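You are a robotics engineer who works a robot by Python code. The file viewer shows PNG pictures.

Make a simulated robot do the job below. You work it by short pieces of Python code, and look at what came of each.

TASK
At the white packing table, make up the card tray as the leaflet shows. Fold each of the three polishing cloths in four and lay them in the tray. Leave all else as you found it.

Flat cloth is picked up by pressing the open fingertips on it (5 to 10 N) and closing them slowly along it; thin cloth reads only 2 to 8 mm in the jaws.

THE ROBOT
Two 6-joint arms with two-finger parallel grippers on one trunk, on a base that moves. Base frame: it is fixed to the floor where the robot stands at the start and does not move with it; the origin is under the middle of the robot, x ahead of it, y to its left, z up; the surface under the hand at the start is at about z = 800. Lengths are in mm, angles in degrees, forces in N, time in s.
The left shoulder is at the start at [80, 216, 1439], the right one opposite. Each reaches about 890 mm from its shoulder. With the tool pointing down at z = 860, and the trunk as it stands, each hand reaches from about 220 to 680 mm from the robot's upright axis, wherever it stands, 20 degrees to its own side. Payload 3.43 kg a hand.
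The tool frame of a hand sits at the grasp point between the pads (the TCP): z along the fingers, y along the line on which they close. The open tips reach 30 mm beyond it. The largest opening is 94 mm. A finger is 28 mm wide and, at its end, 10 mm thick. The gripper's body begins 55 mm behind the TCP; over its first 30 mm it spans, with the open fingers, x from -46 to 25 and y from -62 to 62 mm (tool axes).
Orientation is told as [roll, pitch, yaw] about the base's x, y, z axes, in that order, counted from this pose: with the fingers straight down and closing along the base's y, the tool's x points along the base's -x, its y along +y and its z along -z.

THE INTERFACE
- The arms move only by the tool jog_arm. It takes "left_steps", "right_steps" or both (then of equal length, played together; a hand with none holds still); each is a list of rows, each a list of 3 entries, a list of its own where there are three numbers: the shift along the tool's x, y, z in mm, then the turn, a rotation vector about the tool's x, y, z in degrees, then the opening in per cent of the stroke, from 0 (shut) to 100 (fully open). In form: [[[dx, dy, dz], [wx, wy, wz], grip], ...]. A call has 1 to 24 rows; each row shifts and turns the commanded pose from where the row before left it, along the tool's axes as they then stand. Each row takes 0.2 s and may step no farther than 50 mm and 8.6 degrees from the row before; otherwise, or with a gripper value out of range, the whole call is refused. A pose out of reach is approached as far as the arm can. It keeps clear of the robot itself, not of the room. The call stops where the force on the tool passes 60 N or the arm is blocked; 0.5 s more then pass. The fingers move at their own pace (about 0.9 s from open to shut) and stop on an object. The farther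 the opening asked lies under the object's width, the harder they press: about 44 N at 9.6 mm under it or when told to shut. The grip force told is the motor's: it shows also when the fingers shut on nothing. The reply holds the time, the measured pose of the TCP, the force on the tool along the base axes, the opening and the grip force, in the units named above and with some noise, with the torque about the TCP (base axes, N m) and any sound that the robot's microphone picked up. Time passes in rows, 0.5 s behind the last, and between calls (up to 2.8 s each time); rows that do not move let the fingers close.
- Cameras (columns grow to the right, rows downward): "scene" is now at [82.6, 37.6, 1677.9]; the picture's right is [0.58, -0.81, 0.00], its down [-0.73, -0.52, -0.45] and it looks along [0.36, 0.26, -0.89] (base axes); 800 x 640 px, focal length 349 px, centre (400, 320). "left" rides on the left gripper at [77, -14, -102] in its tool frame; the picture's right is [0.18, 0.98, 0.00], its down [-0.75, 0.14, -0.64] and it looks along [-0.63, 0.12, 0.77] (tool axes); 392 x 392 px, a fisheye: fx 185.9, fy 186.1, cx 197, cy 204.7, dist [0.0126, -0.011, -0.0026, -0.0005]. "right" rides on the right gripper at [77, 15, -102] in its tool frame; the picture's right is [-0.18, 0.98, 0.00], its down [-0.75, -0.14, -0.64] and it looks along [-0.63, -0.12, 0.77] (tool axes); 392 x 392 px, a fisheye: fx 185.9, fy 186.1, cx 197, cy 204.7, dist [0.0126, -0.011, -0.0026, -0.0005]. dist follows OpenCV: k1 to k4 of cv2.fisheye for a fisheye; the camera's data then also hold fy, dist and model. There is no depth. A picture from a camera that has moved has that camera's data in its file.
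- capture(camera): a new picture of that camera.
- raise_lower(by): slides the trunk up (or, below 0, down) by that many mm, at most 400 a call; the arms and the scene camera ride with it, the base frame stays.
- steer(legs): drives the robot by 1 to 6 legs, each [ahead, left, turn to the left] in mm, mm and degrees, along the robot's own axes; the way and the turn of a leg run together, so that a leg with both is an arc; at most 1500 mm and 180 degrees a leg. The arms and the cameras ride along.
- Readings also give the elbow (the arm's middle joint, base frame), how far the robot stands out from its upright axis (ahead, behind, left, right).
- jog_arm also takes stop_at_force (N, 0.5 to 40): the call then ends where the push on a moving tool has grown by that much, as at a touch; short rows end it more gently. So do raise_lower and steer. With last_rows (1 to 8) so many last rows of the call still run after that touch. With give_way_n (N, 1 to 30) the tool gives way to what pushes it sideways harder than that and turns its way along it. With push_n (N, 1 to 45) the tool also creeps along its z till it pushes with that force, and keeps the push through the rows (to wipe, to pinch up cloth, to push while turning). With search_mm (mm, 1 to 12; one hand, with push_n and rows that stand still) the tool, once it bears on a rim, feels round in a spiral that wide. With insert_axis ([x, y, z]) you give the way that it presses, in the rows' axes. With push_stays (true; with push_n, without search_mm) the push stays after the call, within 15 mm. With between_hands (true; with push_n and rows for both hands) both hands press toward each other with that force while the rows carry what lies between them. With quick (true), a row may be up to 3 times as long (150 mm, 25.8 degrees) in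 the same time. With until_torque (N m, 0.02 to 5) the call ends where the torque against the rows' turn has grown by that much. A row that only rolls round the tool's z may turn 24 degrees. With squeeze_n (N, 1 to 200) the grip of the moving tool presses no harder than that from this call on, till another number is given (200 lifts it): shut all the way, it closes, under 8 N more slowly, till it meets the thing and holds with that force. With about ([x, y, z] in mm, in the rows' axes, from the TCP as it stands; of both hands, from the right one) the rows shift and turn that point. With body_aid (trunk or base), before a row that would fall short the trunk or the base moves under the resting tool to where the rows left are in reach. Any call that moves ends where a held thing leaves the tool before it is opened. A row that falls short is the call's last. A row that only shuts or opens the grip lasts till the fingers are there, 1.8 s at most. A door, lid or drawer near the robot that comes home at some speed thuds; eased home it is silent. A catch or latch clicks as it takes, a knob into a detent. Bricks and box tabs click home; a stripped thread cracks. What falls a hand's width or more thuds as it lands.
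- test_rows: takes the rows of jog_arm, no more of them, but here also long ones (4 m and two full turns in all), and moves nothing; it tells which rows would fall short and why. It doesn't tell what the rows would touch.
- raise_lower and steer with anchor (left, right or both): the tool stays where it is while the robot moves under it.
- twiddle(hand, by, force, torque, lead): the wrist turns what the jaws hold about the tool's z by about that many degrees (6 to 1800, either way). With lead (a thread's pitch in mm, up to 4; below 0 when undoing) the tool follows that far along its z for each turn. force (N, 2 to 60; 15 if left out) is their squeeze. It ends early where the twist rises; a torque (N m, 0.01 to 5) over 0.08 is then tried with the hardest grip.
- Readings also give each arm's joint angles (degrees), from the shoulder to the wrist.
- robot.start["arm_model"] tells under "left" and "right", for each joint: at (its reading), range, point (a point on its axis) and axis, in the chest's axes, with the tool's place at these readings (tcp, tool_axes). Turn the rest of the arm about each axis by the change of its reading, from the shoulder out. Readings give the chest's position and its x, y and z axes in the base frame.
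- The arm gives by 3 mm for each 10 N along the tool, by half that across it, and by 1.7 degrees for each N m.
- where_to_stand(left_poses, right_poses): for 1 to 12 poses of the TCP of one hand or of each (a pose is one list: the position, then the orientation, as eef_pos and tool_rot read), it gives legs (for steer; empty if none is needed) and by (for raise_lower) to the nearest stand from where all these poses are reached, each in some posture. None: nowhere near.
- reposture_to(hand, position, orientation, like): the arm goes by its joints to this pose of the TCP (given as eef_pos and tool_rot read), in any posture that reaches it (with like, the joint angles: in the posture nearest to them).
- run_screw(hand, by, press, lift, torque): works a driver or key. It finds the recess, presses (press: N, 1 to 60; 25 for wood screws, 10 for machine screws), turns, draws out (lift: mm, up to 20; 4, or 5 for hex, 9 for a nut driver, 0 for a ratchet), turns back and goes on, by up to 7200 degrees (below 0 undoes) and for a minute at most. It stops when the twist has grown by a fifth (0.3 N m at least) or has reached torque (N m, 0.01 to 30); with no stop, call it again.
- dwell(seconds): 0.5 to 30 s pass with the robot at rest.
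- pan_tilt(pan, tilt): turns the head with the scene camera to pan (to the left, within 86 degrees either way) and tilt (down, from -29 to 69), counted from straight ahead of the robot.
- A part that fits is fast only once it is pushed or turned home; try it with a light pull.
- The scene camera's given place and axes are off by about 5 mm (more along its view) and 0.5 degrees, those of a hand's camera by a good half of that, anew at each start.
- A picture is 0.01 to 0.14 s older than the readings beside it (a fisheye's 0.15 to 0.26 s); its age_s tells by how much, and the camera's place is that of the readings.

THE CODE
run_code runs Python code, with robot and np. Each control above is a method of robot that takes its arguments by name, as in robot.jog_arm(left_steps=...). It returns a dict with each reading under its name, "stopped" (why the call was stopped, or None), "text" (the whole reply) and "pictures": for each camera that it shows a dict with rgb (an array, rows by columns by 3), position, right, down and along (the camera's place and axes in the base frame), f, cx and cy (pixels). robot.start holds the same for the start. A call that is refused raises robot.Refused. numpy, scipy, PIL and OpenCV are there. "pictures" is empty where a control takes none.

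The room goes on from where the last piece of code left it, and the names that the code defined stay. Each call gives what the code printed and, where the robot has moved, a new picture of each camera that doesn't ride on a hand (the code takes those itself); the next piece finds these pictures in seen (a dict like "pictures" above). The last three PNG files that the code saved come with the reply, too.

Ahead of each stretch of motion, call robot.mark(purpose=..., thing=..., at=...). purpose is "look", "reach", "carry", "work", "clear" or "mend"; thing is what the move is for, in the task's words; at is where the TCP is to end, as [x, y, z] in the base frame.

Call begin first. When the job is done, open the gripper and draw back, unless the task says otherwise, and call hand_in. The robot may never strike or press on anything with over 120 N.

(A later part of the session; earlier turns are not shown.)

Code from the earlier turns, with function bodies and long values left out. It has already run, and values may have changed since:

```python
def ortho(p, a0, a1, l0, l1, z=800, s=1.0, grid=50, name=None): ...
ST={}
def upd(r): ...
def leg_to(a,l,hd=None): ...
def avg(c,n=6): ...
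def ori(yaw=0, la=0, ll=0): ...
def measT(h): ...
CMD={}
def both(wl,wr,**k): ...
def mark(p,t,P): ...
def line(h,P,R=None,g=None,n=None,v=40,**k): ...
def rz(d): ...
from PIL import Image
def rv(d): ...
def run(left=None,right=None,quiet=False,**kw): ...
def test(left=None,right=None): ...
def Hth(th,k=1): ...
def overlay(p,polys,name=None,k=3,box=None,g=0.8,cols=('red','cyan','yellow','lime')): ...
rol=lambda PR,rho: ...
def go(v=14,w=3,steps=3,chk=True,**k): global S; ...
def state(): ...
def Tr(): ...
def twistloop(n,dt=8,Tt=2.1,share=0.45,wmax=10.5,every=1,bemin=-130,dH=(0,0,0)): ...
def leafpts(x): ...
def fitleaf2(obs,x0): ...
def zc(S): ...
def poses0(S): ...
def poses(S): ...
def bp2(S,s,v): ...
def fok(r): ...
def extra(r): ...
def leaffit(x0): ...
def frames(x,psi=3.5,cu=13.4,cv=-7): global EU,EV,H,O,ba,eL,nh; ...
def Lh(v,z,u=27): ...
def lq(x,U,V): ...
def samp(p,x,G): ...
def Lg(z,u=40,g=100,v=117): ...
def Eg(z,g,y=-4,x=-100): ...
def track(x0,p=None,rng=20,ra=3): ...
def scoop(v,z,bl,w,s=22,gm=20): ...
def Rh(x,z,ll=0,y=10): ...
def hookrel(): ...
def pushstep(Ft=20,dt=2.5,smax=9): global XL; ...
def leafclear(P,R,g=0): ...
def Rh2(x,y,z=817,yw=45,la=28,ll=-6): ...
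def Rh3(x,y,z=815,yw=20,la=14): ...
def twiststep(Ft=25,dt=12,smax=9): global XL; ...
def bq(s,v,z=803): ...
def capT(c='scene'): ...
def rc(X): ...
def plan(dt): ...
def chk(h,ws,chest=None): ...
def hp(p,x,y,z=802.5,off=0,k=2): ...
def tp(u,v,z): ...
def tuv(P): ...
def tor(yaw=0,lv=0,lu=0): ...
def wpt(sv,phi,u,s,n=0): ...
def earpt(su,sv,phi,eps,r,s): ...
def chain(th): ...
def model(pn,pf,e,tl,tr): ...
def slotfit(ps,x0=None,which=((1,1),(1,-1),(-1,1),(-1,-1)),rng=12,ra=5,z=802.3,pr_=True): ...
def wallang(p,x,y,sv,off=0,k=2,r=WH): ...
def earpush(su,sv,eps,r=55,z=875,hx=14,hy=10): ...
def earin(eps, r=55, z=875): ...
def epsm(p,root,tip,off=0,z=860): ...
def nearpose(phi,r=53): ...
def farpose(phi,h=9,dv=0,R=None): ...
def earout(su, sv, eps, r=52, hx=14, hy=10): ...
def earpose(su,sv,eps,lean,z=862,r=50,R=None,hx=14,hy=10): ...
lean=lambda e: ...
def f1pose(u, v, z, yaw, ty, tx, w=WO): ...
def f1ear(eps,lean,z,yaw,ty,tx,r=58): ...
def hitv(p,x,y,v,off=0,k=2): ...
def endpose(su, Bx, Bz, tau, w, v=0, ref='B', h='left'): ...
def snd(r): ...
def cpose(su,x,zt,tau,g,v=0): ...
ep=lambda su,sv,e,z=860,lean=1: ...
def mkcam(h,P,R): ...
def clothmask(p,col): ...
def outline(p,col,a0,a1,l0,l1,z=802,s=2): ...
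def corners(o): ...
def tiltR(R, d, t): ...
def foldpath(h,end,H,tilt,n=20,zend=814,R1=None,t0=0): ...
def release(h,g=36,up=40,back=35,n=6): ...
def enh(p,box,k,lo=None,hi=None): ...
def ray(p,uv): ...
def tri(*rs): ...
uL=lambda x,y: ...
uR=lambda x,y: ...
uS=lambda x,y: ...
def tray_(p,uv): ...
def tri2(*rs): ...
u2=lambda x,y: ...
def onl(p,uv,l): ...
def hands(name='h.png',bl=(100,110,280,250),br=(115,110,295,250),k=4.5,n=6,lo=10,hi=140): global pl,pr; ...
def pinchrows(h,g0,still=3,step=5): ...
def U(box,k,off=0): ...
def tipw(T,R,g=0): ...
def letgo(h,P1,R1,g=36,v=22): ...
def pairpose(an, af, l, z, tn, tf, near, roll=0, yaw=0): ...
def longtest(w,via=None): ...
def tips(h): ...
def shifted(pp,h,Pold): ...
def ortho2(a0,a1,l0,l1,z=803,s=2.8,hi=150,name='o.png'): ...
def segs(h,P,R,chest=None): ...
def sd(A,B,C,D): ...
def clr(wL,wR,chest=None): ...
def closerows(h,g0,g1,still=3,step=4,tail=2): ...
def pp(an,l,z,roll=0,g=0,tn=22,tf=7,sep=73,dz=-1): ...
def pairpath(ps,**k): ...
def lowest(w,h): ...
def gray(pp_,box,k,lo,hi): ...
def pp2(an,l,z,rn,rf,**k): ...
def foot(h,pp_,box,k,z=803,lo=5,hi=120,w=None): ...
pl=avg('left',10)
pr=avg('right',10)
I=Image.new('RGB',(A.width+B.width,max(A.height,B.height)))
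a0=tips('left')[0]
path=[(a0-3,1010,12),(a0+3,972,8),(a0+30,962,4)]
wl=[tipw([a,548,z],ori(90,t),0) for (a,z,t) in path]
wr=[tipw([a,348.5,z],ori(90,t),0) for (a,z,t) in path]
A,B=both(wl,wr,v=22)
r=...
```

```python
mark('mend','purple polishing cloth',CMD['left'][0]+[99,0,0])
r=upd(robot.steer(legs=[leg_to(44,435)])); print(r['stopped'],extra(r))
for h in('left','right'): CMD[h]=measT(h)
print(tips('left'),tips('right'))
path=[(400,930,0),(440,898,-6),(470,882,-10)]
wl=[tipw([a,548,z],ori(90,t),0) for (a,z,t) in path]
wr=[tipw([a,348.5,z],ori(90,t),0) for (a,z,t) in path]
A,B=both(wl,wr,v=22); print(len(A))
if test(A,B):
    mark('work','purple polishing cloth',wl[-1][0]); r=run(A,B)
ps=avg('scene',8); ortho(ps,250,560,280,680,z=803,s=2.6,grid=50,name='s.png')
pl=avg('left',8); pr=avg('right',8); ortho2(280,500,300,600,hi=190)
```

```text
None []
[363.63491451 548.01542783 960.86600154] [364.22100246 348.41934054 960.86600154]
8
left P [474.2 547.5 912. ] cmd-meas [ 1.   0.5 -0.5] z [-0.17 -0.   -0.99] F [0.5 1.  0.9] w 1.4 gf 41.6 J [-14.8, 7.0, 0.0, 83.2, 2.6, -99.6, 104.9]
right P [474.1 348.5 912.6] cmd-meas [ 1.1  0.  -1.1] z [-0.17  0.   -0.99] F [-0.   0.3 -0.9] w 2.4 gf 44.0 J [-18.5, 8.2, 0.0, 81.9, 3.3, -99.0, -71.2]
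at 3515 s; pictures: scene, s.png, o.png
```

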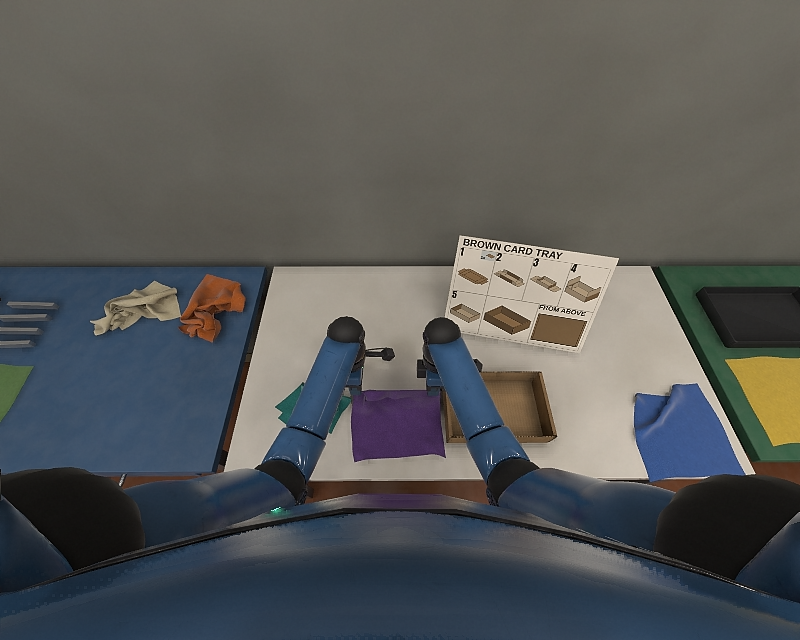

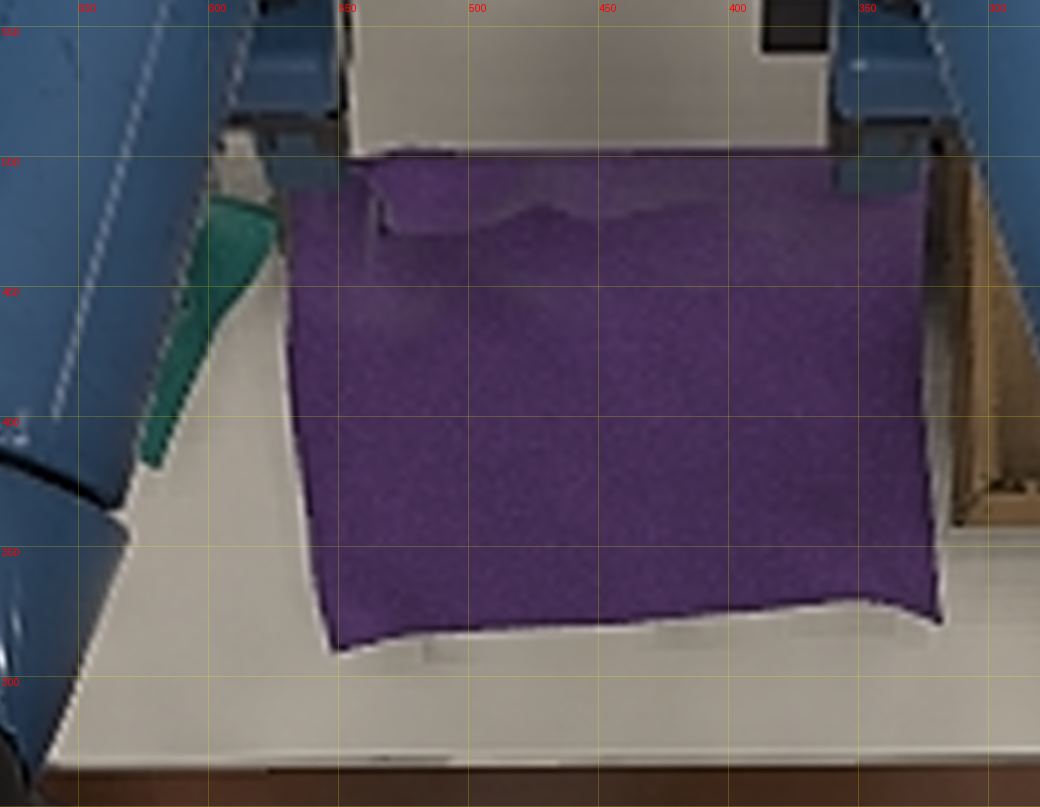

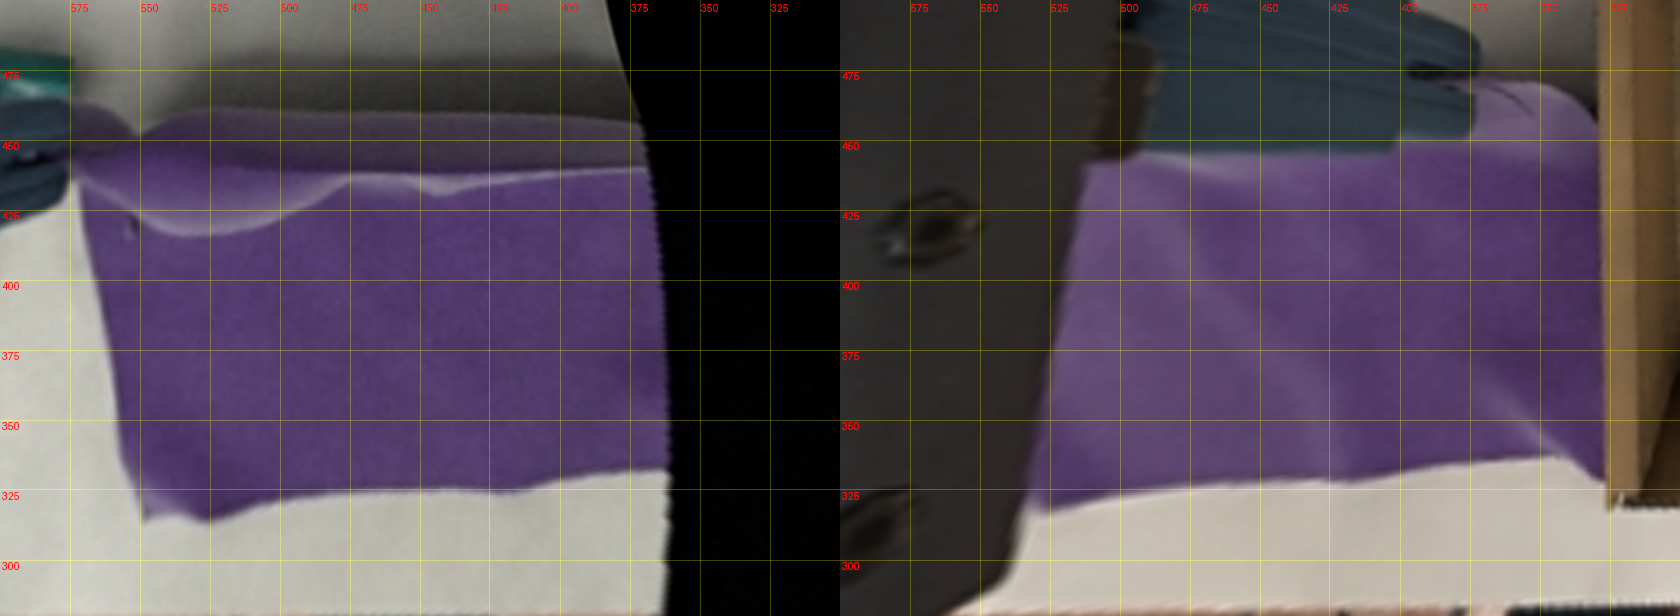

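```python
path=[(440,888,-8,546),(395,876,-10,541),(360,856,-12,537),(349,838,-14,536),(351,822,-14,536),(356,810,-12,536)]
dl=[0,2,4,4.5,4.5,4.5]
wl=[tipw([a-d,l,z],ori(90+d*.6,t),0) for (a,z,t,l),d in zip(path,dl)]
wr=[tipw([a+d,l-199,z],ori(90+d*.6,t),0) for (a,z,t,l),d in zip(path,dl)]
A,B=both(wl,wr,v=17); print(len(A),chk('left',A)[::4],chk('right',B)[::4])
if test(A,B):
    mark('work','purple polishing cloth',wl[-1][0]); r=run(A,B)
ps=avg('scene',8); ortho(ps,250,560,280,680,z=803,s=2.6,grid=50,name='s.png')
hands('h.png',bl=(110,40,300,230),br=(110,40,300,230),k=4.3,lo=5,hi=180)
ortho2(280,500,300,600,hi=190)
```

```text
12 [[ -15.    6.   85.    3. -100.  105.    0.]
 [ -19.   -3.   94.    3. -100.  110.    0.]
 [ -22.   -8.   92.    5.  -97.  115.    0.]
 [ -22.   -6.   85.    5.  -89.  114.    0.]] [[ -19.    7.   83.    3.  -99.  -71.    0.]
 [ -21.   -2.   93.    4. -100.  -69.    0.]
 [ -23.   -6.   91.    5.  -97.  -70.    0.]
 [ -23.   -5.   83.    5.  -89.  -71.    0.]]
left P [357.  536.1 839.9] cmd-meas [ 0.7 -0.1 -0.6] z [-0.21 -0.   -0.98] F [ 0.1 -0.2  1. ] w 1.4 gf 41.6 J [-22.3, -6.6, 0.0, 84.9, 4.6, -89.3, 114.5]
right P [365.2 337.  839.6] cmd-meas [ 1.6 -0.  -0.3] z [-0.2   0.   -0.98] F [-0.1 -0.   0.1] w 2.4 gf 44.0 J [-22.6, -5.2, 0.0, 83.5, 4.6, -89.1, -70.4]
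at 3518 s; pictures: scene, s.png, h.png, o.png
```

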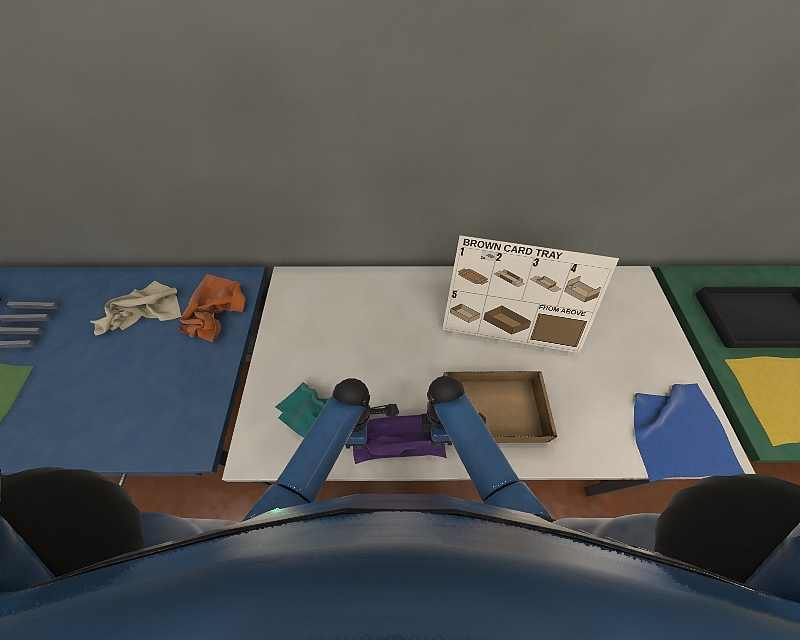

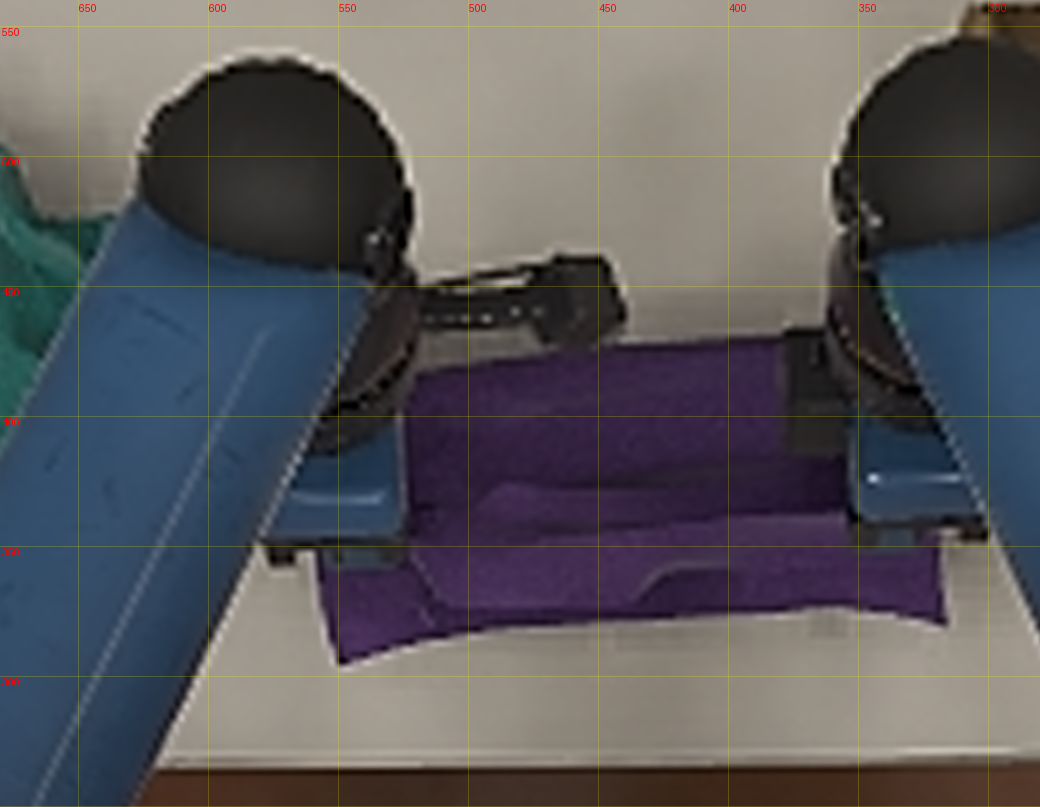

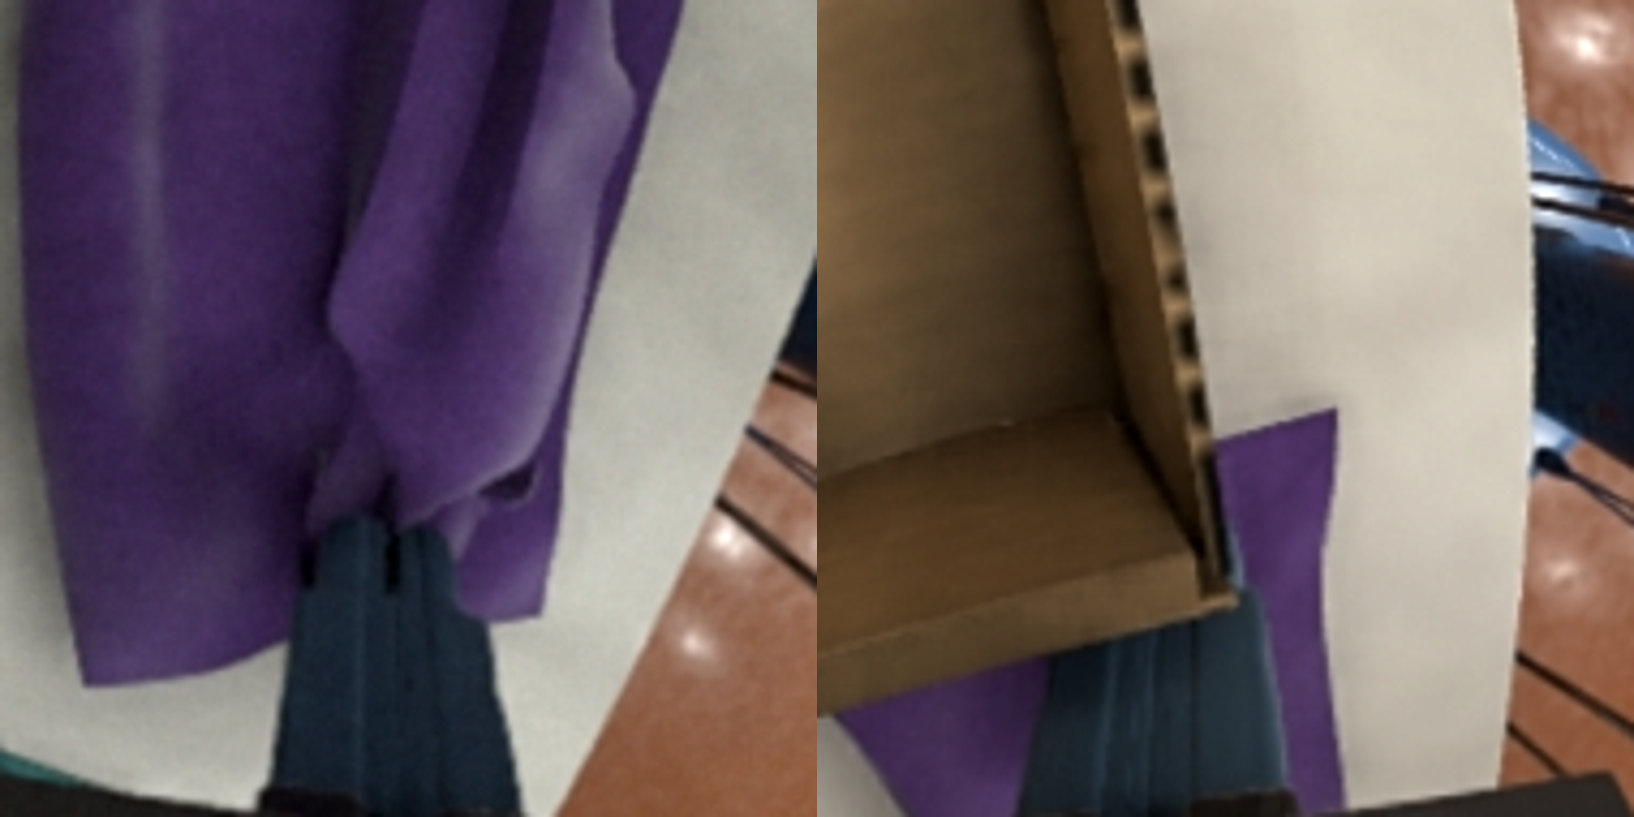

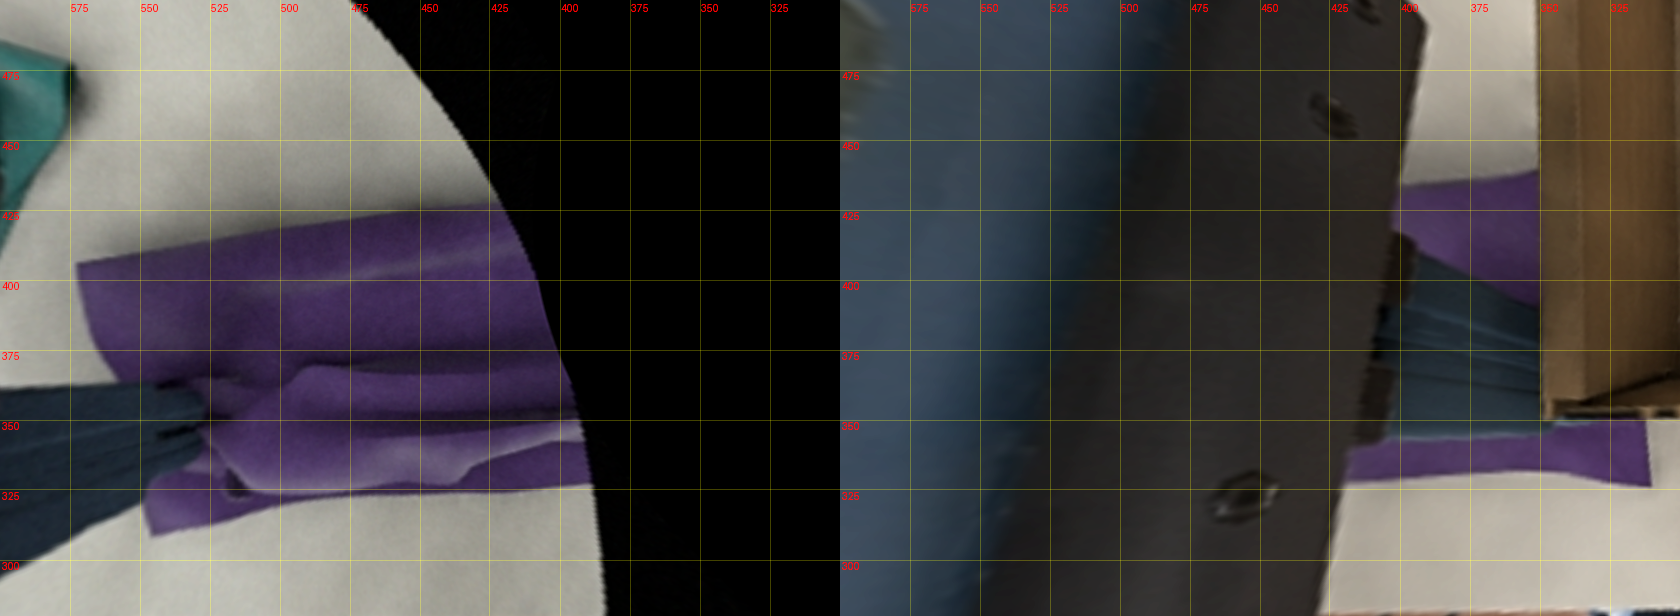

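```python
ws={}
for h,T,g1 in(('left',[352,536],58),('right',[359,337],36)):
    R=ori(92.7); P=np.array([T[0],T[1],831.8])
    w=line(h,P+[0,0,0.8],R,0,n=3)+[(P,R,0)]+[(P,R,float(g)) for g in np.linspace(g1/6,g1,6)]+[(P,R,g1)]*2
    w+=[(P+[0,0,6],R,g1),(P+[0,0,22],R,g1),(P+[0,0,45],R,g1),(P+[0,0,60],R,g1)]
    ws[h]=w
if test(ws['left'],ws['right']):
    mark('clear','purple polishing cloth',ws['left'][-1][0]); r=run(ws['left'],ws['right'])
ps=avg('scene',8); ortho(ps,250,560,280,680,z=803,s=2.6,grid=50,name='s.png')
hands('h.png',bl=(110,20,300,210),br=(110,40,300,230),k=4.3,lo=5,hi=180)
ortho2(280,500,300,600,hi=190)
```

```text
left P [350.9 536.3 892.2] cmd-meas [ 1.1 -0.3 -0.4] z [ 0.01  0.   -1.  ] F [0.5 1.4 0.3] w 54.6 gf 0.2 J [-26.6, -15.7, 0.0, 103.5, -0.2, -87.6, 119.6]
right P [357.6 336.7 892.5] cmd-meas [ 1.4  0.3 -0.7] z [ 0.  0. -1.] F [ 1.3 -1.4 -1. ] w 33.2 gf 0.1 J [-26.8, -14.3, 0.0, 102.5, 0.0, -88.1, -65.9]
at 3527 s; pictures: scene, s.png, h.png, o.png
```

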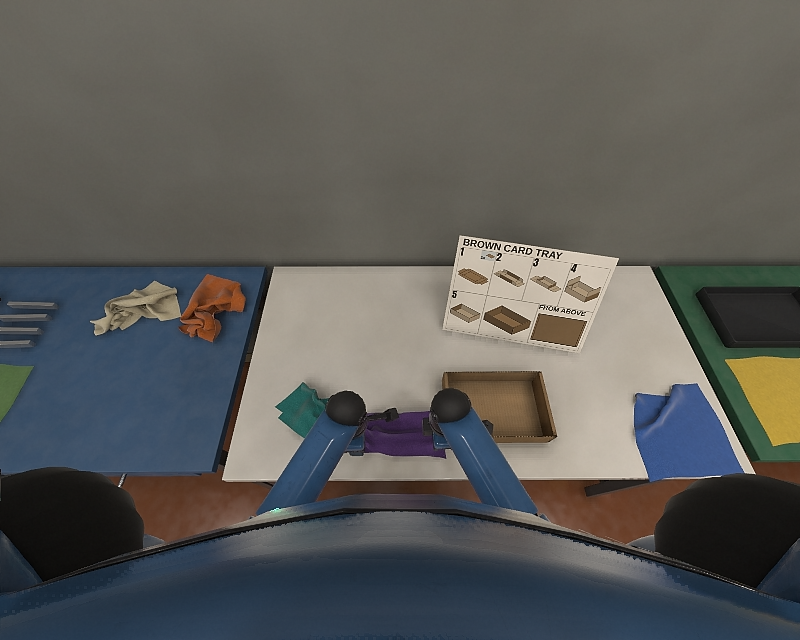

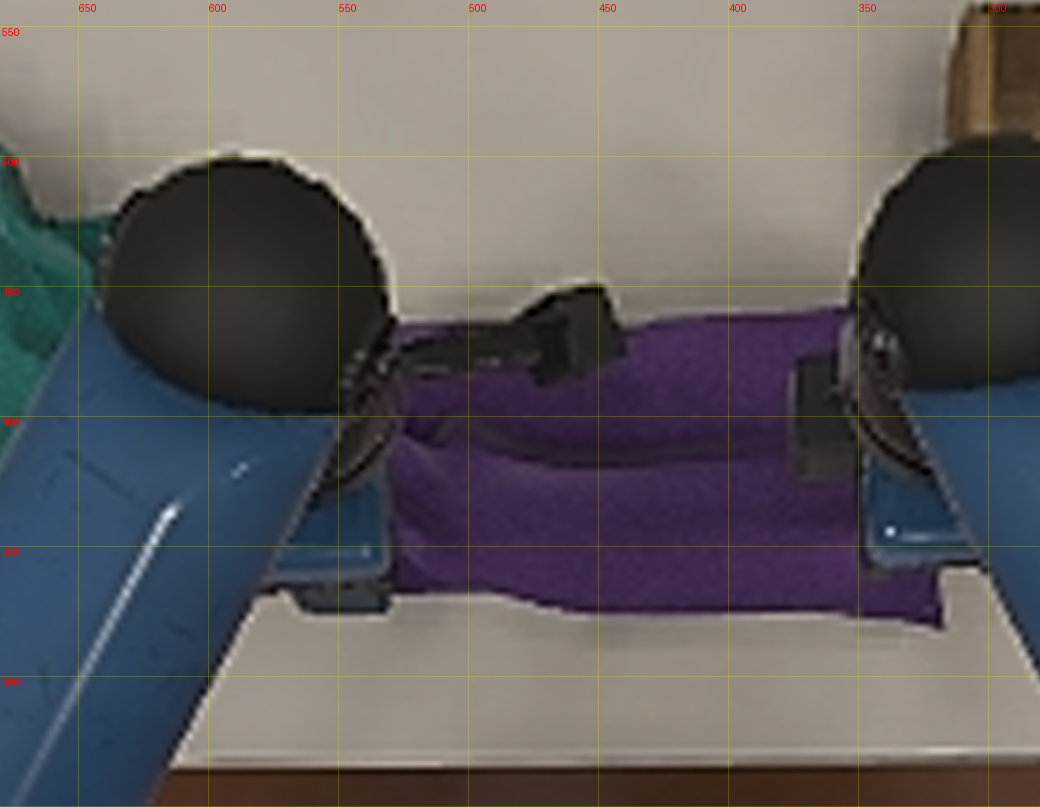

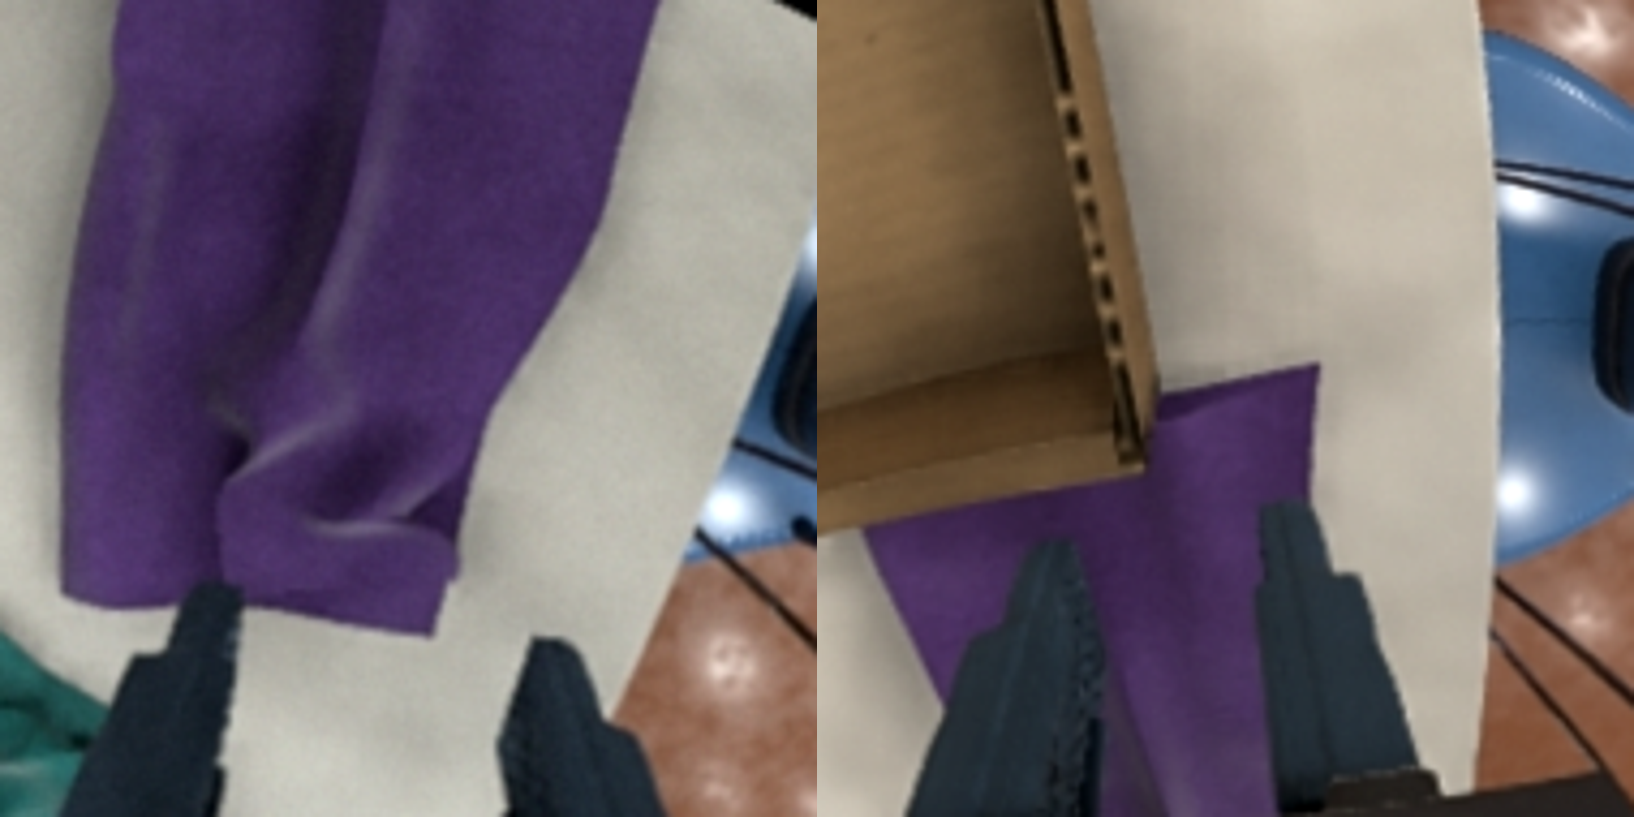

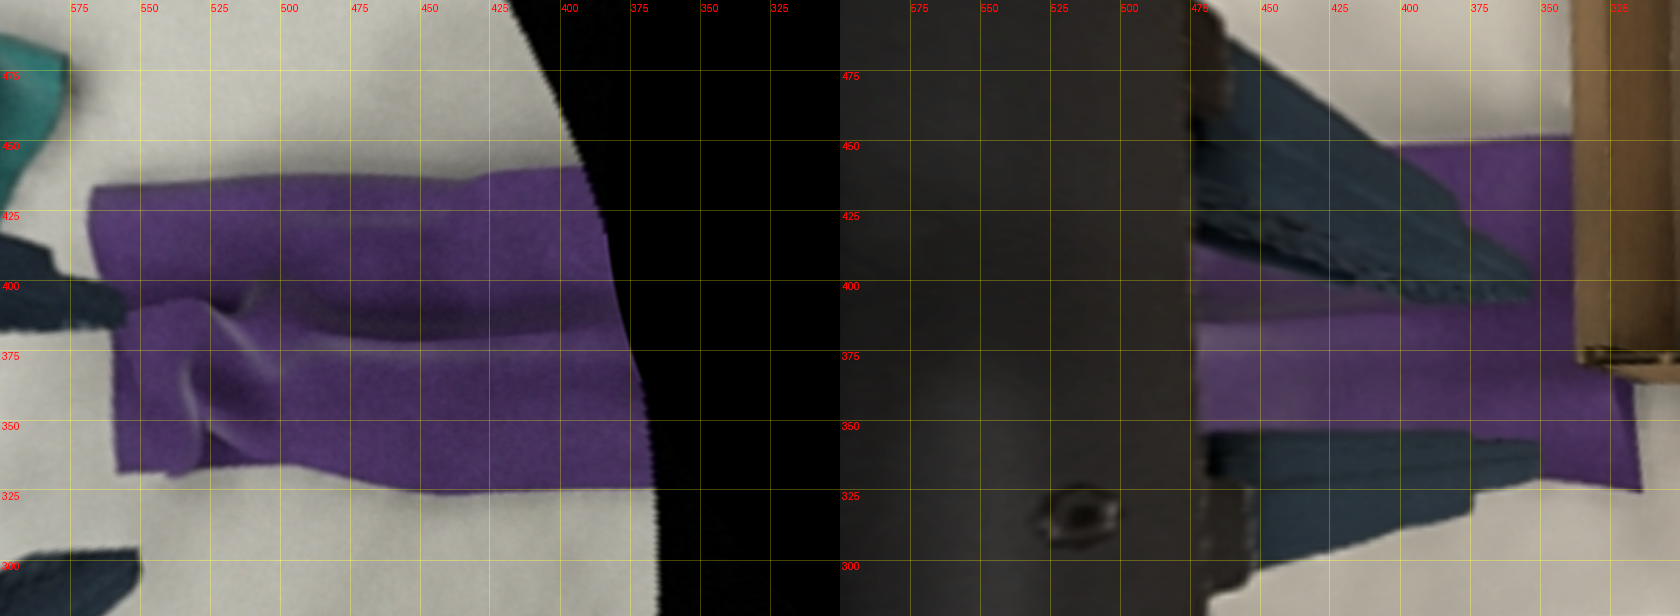

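```python
pl=avg('left',16)
gray(pl,(120,80,230,180),10,5,130).save('h.png')
ps=avg('scene',12); enh(ps,(350,405,455,465),11,10,120).save('s.png')
us=U((350,405,455,465),11); ul=U((120,80,230,180),10)
```

```text
at 3527 s; pictures: h.png, s.png
```

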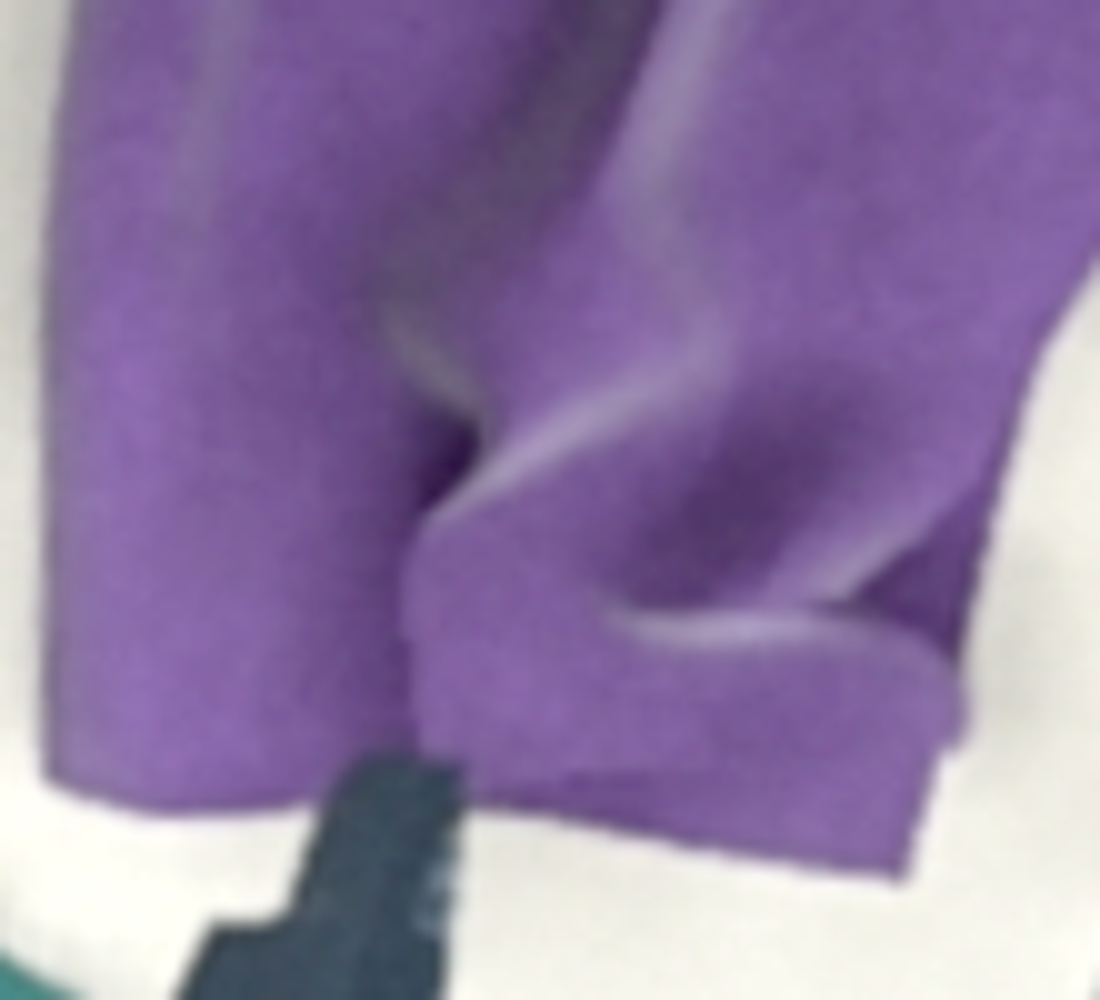

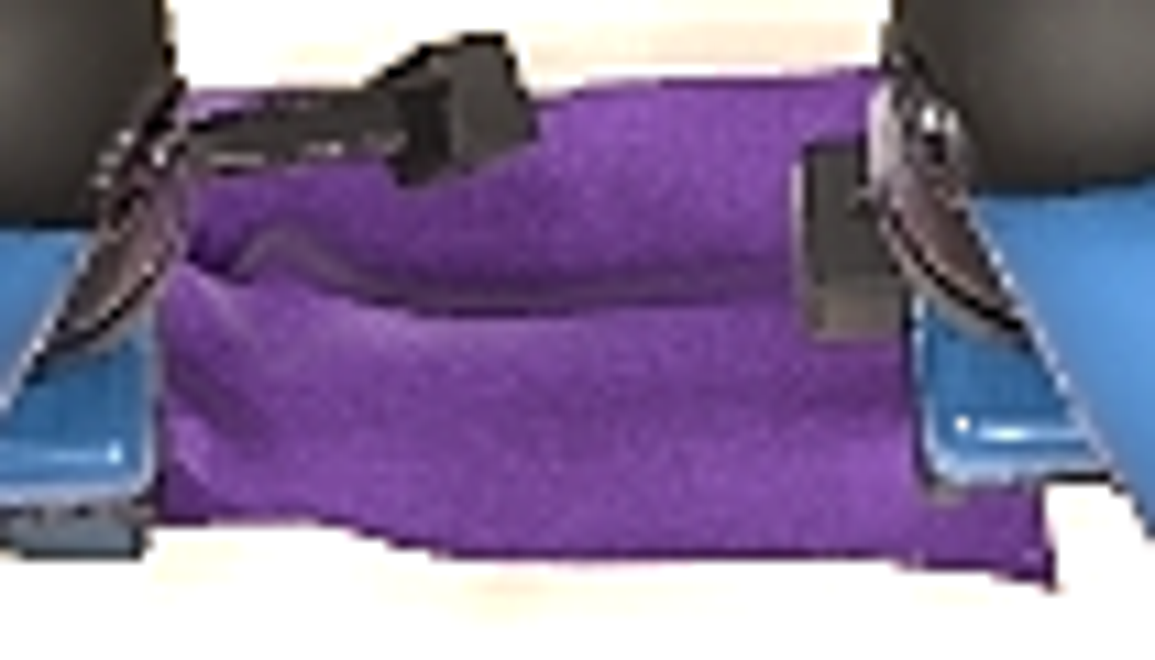

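```python
def pq(near,an,l,z,rn=0,rf=None,g=0,tn=15,tf=8,sep=82,dz=0,yaw=0):
    rf=rn if rf is None else rf
    far='right' if near=='left' else 'left'; Y=rz(yaw); o=Y@np.array([sep,0,0.])
    d={near:tipw([an,l,z],Y@rv([rn,0,0])@ori(0,tn),g),far:tipw([an+o[0],l+o[1],z+dz],Y@rv([rf,0,0])@ori(180,-tf),g)}
    return d['left'],d['right']
print(pq('left',346,437,804,30)[0][1][:,2].round(2))
for near in('left','right'):
    for tn,tf in((15,8),(18,6),(22,7)):
        print(near,tn,tf,clr(*pq(near,346,437,804,tn=tn,tf=tf)),clr(*pq(near,380,437,960,tn=tn,tf=tf)))
for near,sg,rl in(('left',1,240),('left',-1,120),('left',-1,60),('left',-1,170),('right',-1,120),('right',-1,160)):
    print(near,sg,rl)
    for dl,z,ro in((-60,960,30),(-50,905,45),(-5,886,45),(25,869,38),(50,847,26),(66,829,14),(73,810,5)):
        w=pq(near,408,180+sg*dl,z,-sg*ro,tn=16,tf=8); print('  ',clr(*w,chest=[44,rl,1505]))
```

```text
[ 0.26  0.48 -0.84]
left 15 8 [ 113.  113.  173.  -67.  -81.   57. -148.   63.    0.] [  90.   87.  173.  -94. -110.   45. -148.   90.    0.]
left 18 6 [ 118.  118.  177.  -66.  -80.   60. -147.   65.    0.] [  93.   90.  177.  -92. -108.   47. -148.   92.    0.]
left 22 7 [ 133.  133.  195.  -64.  -81.   65. -148.   65.    0.] [ 102.   99.  195.  -89. -109.   50. -148.   91.    0.]
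right 15 8 [ 111.  173.  111.  -82.  -68. -149.   58.   86.    0.] [  88.  173.   85. -110.  -95. -149.   46.  114.    0.]
right 18 6 [ 116.  177.  116.  -80.  -66. -148.   61.   87.    0.] [  91.  177.   88. -109.  -92. -149.   48.  115.    0.]
right 22 7 [ 131.  195.  131.  -81.  -64. -148.   66.   86.    0.] [  99.  195.   97. -109.  -89. -149.   51.  115.    0.]
left 1 240
   [  82.   72.  177.  -67. -116.   49. -157.   81.    1.]
   [ 115.  112.  177.  -45. -107.   28. -143.   49.    0.]
   [ 141.  140.  177.  -46.  -97.   16. -132.   21.    4.]
   [ 147.  147.  177.  -49.  -88.   18. -131.   12.    7.]
   [ 134.  134.  177.  -53.  -88.   27. -137.   31.    0.]
   [ 126.  126.  177.  -58.  -84.   36. -143.   41.    0.]
   [ 123.  123.  177.  -62.  -78.   43. -148.   43.    0.]
left -1 120
   [  90.   90.  177. -105.  -88.   32. -152.   80.    0.]
   [  89.   89.  177. -105.  -75.   41. -172.   66.    0.]
   [  83.   83.  177. -104.  -77.   47. -178.   64.    6.]
   [  80.   80.  177.  -99.  -79.   51. -176.   65.    4.]
   [  83.   83.  177.  -91.  -79.   53. -170.   65.    0.]
   [  91.   91.  177.  -81.  -80.   53. -163.   62.    0.]
   [ 104.  104.  177.  -71.  -78.   52. -158.   55.    0.]
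left -1 60
   [ 107.  107.  177.  -99.  -83.   24. -148.   71.    0.]
   [ 107.  107.  177. -100.  -69.   35. -169.   58.    0.]
   [ 100.  100.  177. -101.  -71.   42. -174.   59.    2.]
   [  97.   97.  177.  -97.  -73.   45. -171.   60.    0.]
   [ 100.  100.  177.  -89.  -74.   47. -164.   59.    0.]
   [ 109.  109.  177.  -79.  -76.   47. -157.   55.    0.]
   [ 121.  121.  177.  -69.  -73.   44. -152.   45.    0.]
left -1 170
   [  73.   73.  177. -109.  -92.   37. -157.   85.    0.]
   [  74.   74.  177. -107.  -81.   45. -176.   70.    4.]
   [  71.   71.  177. -104.  -83.   52.  178.   67.    6.]
   [ 69.  69. 177. -99. -84.  56. 179.  68.   7.]
   [  70.   70.  177.  -90.  -83.   58. -176.   68.    4.]
   [  78.   78.  177.  -81.  -83.   58. -169.   66.    0.]
   [  91.   91.  177.  -71.  -81.   58. -164.   60.    0.]
right -1 120
   [  82.  177.   72. -116.  -67. -157.   49.  106.    1.]
   [ 115.  177.  112. -107.  -45. -143.   28.   94.    0.]
   [ 141.  177.  140.  -96.  -46. -132.   16.   93.    4.]
   [ 147.  177.  147.  -88.  -49. -131.   18.   94.    7.]
   [ 134.  177.  134.  -88.  -53. -137.   27.   94.    0.]
   [ 126.  177.  126.  -84.  -58. -143.   36.   91.    0.]
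   [ 123.  177.  123.  -78.  -62. -148.   43.   86.    0.]
right -1 160
   [  94.  177.   84. -116.  -68. -152.   43.  110.    1.]
   [ 128.  177.  125. -105.  -48. -137.   20.   97.    0.]
   [ 148.  177.  147.  -95.  -51. -128.    7.   95.   23.]
   [ 149.  177.  149.  -90.  -54. -129.    8.   96.   27.]
   [ 149.  177.  149.  -80.  -55. -132.   17.   96.   16.]
   [ 141.  177.  141.  -76.  -58. -138.   28.   94.    3.]
   [ 136.  177.  136.  -72.  -61. -144.   36.   89.    0.]
at 3527 s; pictures: none, as the robot has not moved
```

```python
F=pq('left',346,437,846,g=72,tn=13,tf=6,sep=82,yaw=2.5)
wl=[tipw([342,522,878],ori(48,6),72),tipw([343,478,866],ori(12,12),72),F[0]]
wr=[tipw([425,350,880],ori(135,-3),60),tipw([436,404,866],ori(173,-6),72),F[1]]
A,B=both(wl,wr,v=30); print(len(A),[clr(x,y)[:3] for x,y in list(zip(A,B))[::3]],clr(*F))
if test(A,B):
    mark('reach','purple polishing cloth',F[0][0]); r=run(A,B)
    pl=avg('left'); pr=avg('right')
    A=foot('left',pl,(60,60,330,260),3,hi=170); B=foot('right',pr,(70,60,340,260),3,hi=170)
    I=Image.new('RGB',(A.width*2,A.height)); I.paste(A,(0,0)); I.paste(B,(A.width,0)); I.save('h.png')
    ortho2(290,480,290,590,hi=170)
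```

```text
14 [array([199., 199., 199.]), array([205., 205., 205.]), array([204., 204., 209.]), array([176., 176., 194.]), array([109., 109., 163.])] [  91.   91.  158.  -77.  -89.   56. -149.   76.    0.]
left P [338.4 436.6 875. ] cmd-meas [0.8 0.1 0.2] z [ 0.22  0.01 -0.97] F [0.9 3.1 0.5] w 67.5 gf 0.0 J [-51.8, -12.0, 0.0, 96.3, -10.8, -76.8, 56.1]
right P [430.2 440.7 876.1] cmd-meas [ 0.9  0.1 -0.3] z [-0.1  -0.   -0.99] F [ 1.6 -1.7 -0.5] w 67.5 gf 0.0 J [-34.2, 7.6, 0.0, 76.2, 3.1, -88.9, -148.3]
at 3530 s; pictures: scene, h.png, o.png
```

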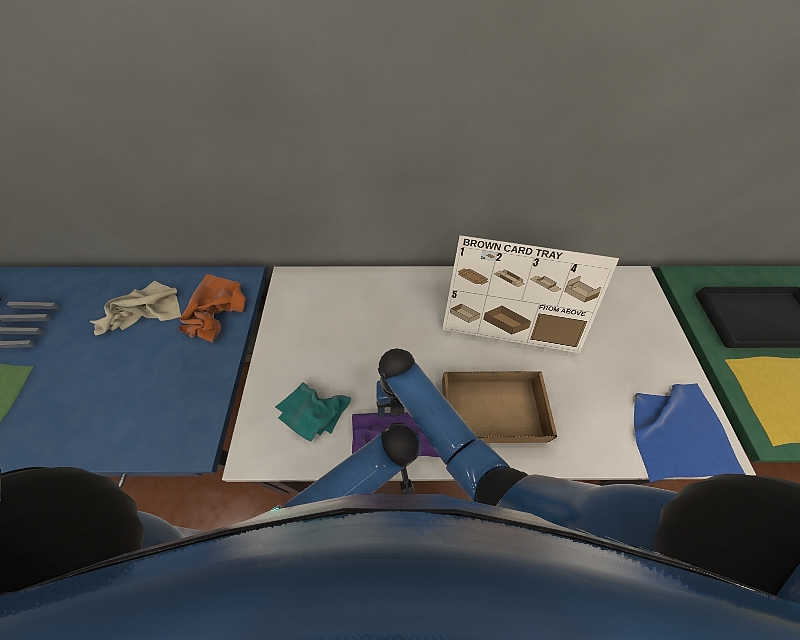

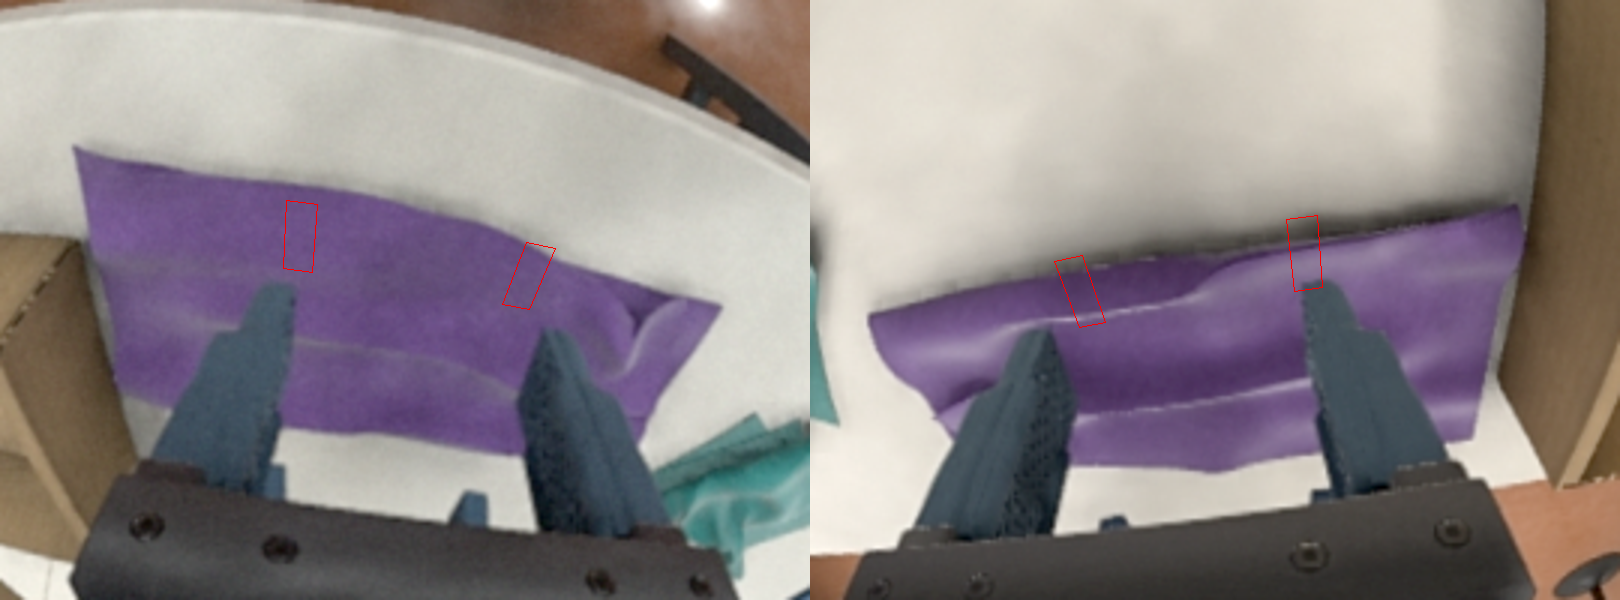

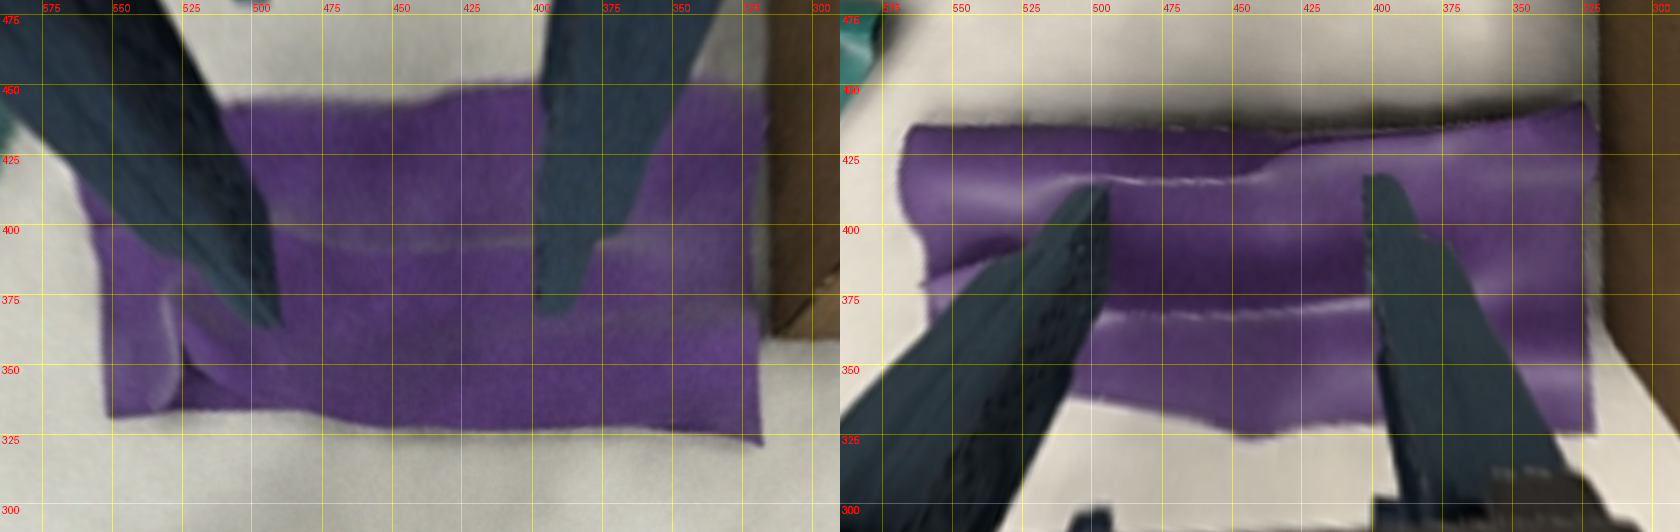

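```python
F=pq('left',353,438.5,807,g=72,tn=17,tf=4,sep=73,yaw=0.5,dz=-2.5)
print(clr(*F),lowest(F[0],'left'))
M=pq('left',351,438,826,g=72,tn=16,tf=5,sep=76,yaw=1,dz=-1)
A,B=both([M[0],F[0]],[M[1],F[1]],v=14)
if test(A,B):
    mark('reach','purple polishing cloth',F[0][0]); r=run(A,B)
    mark('work','purple polishing cloth',F[0][0]); r=run(closerows('left',72,32),closerows('right',72,32),push_n=10)
    hands('h.png',bl=(70,80,330,240),br=(70,80,330,240),k=3.3,lo=5,hi=150)
```

```text
[ 104.  104.  157.  -67.  -79.   58. -146.   68.    0.] [305. 376. 881.]
left P [343.3 438.2 836.2] cmd-meas [ 1.   0.2 -0.5] z [ 0.29  0.   -0.96] F [2.2 2.3 1.7] w 67.5 gf 0.2 J [-53.1, -11.2, 0.0, 87.7, -14.9, -66.9, 58.3]
right P [427.3 439.4 835.3] cmd-meas [ 0.8 -0.3 -0.9] z [-0.07 -0.   -1.  ] F [ 1.  -1.7 -0.7] w 67.2 gf 0.1 J [-34.8, 8.2, 0.0, 67.9, 2.3, -79.6, -146.4]
left P [344.1 437.2 835.2] cmd-meas [ 0.6 -0.4 -3. ] z [ 0.3   0.   -0.96] F [-0.9  2.7 10.4] w 29.7 gf 1.0 J [-52.7, -11.0, 0.0, 87.1, -14.8, -66.3, 57.9]
right P [427.5 440.1 832.1] cmd-meas [-0.1  0.3 -3.3] z [-0.06  0.   -1.  ] F [ 0.  -2.1 11.1] w 30.4 gf 0.4 J [-34.8, 8.5, 0.0, 66.8, 2.2, -78.4, -146.2]
at 3547 s; pictures: scene, h.png
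```

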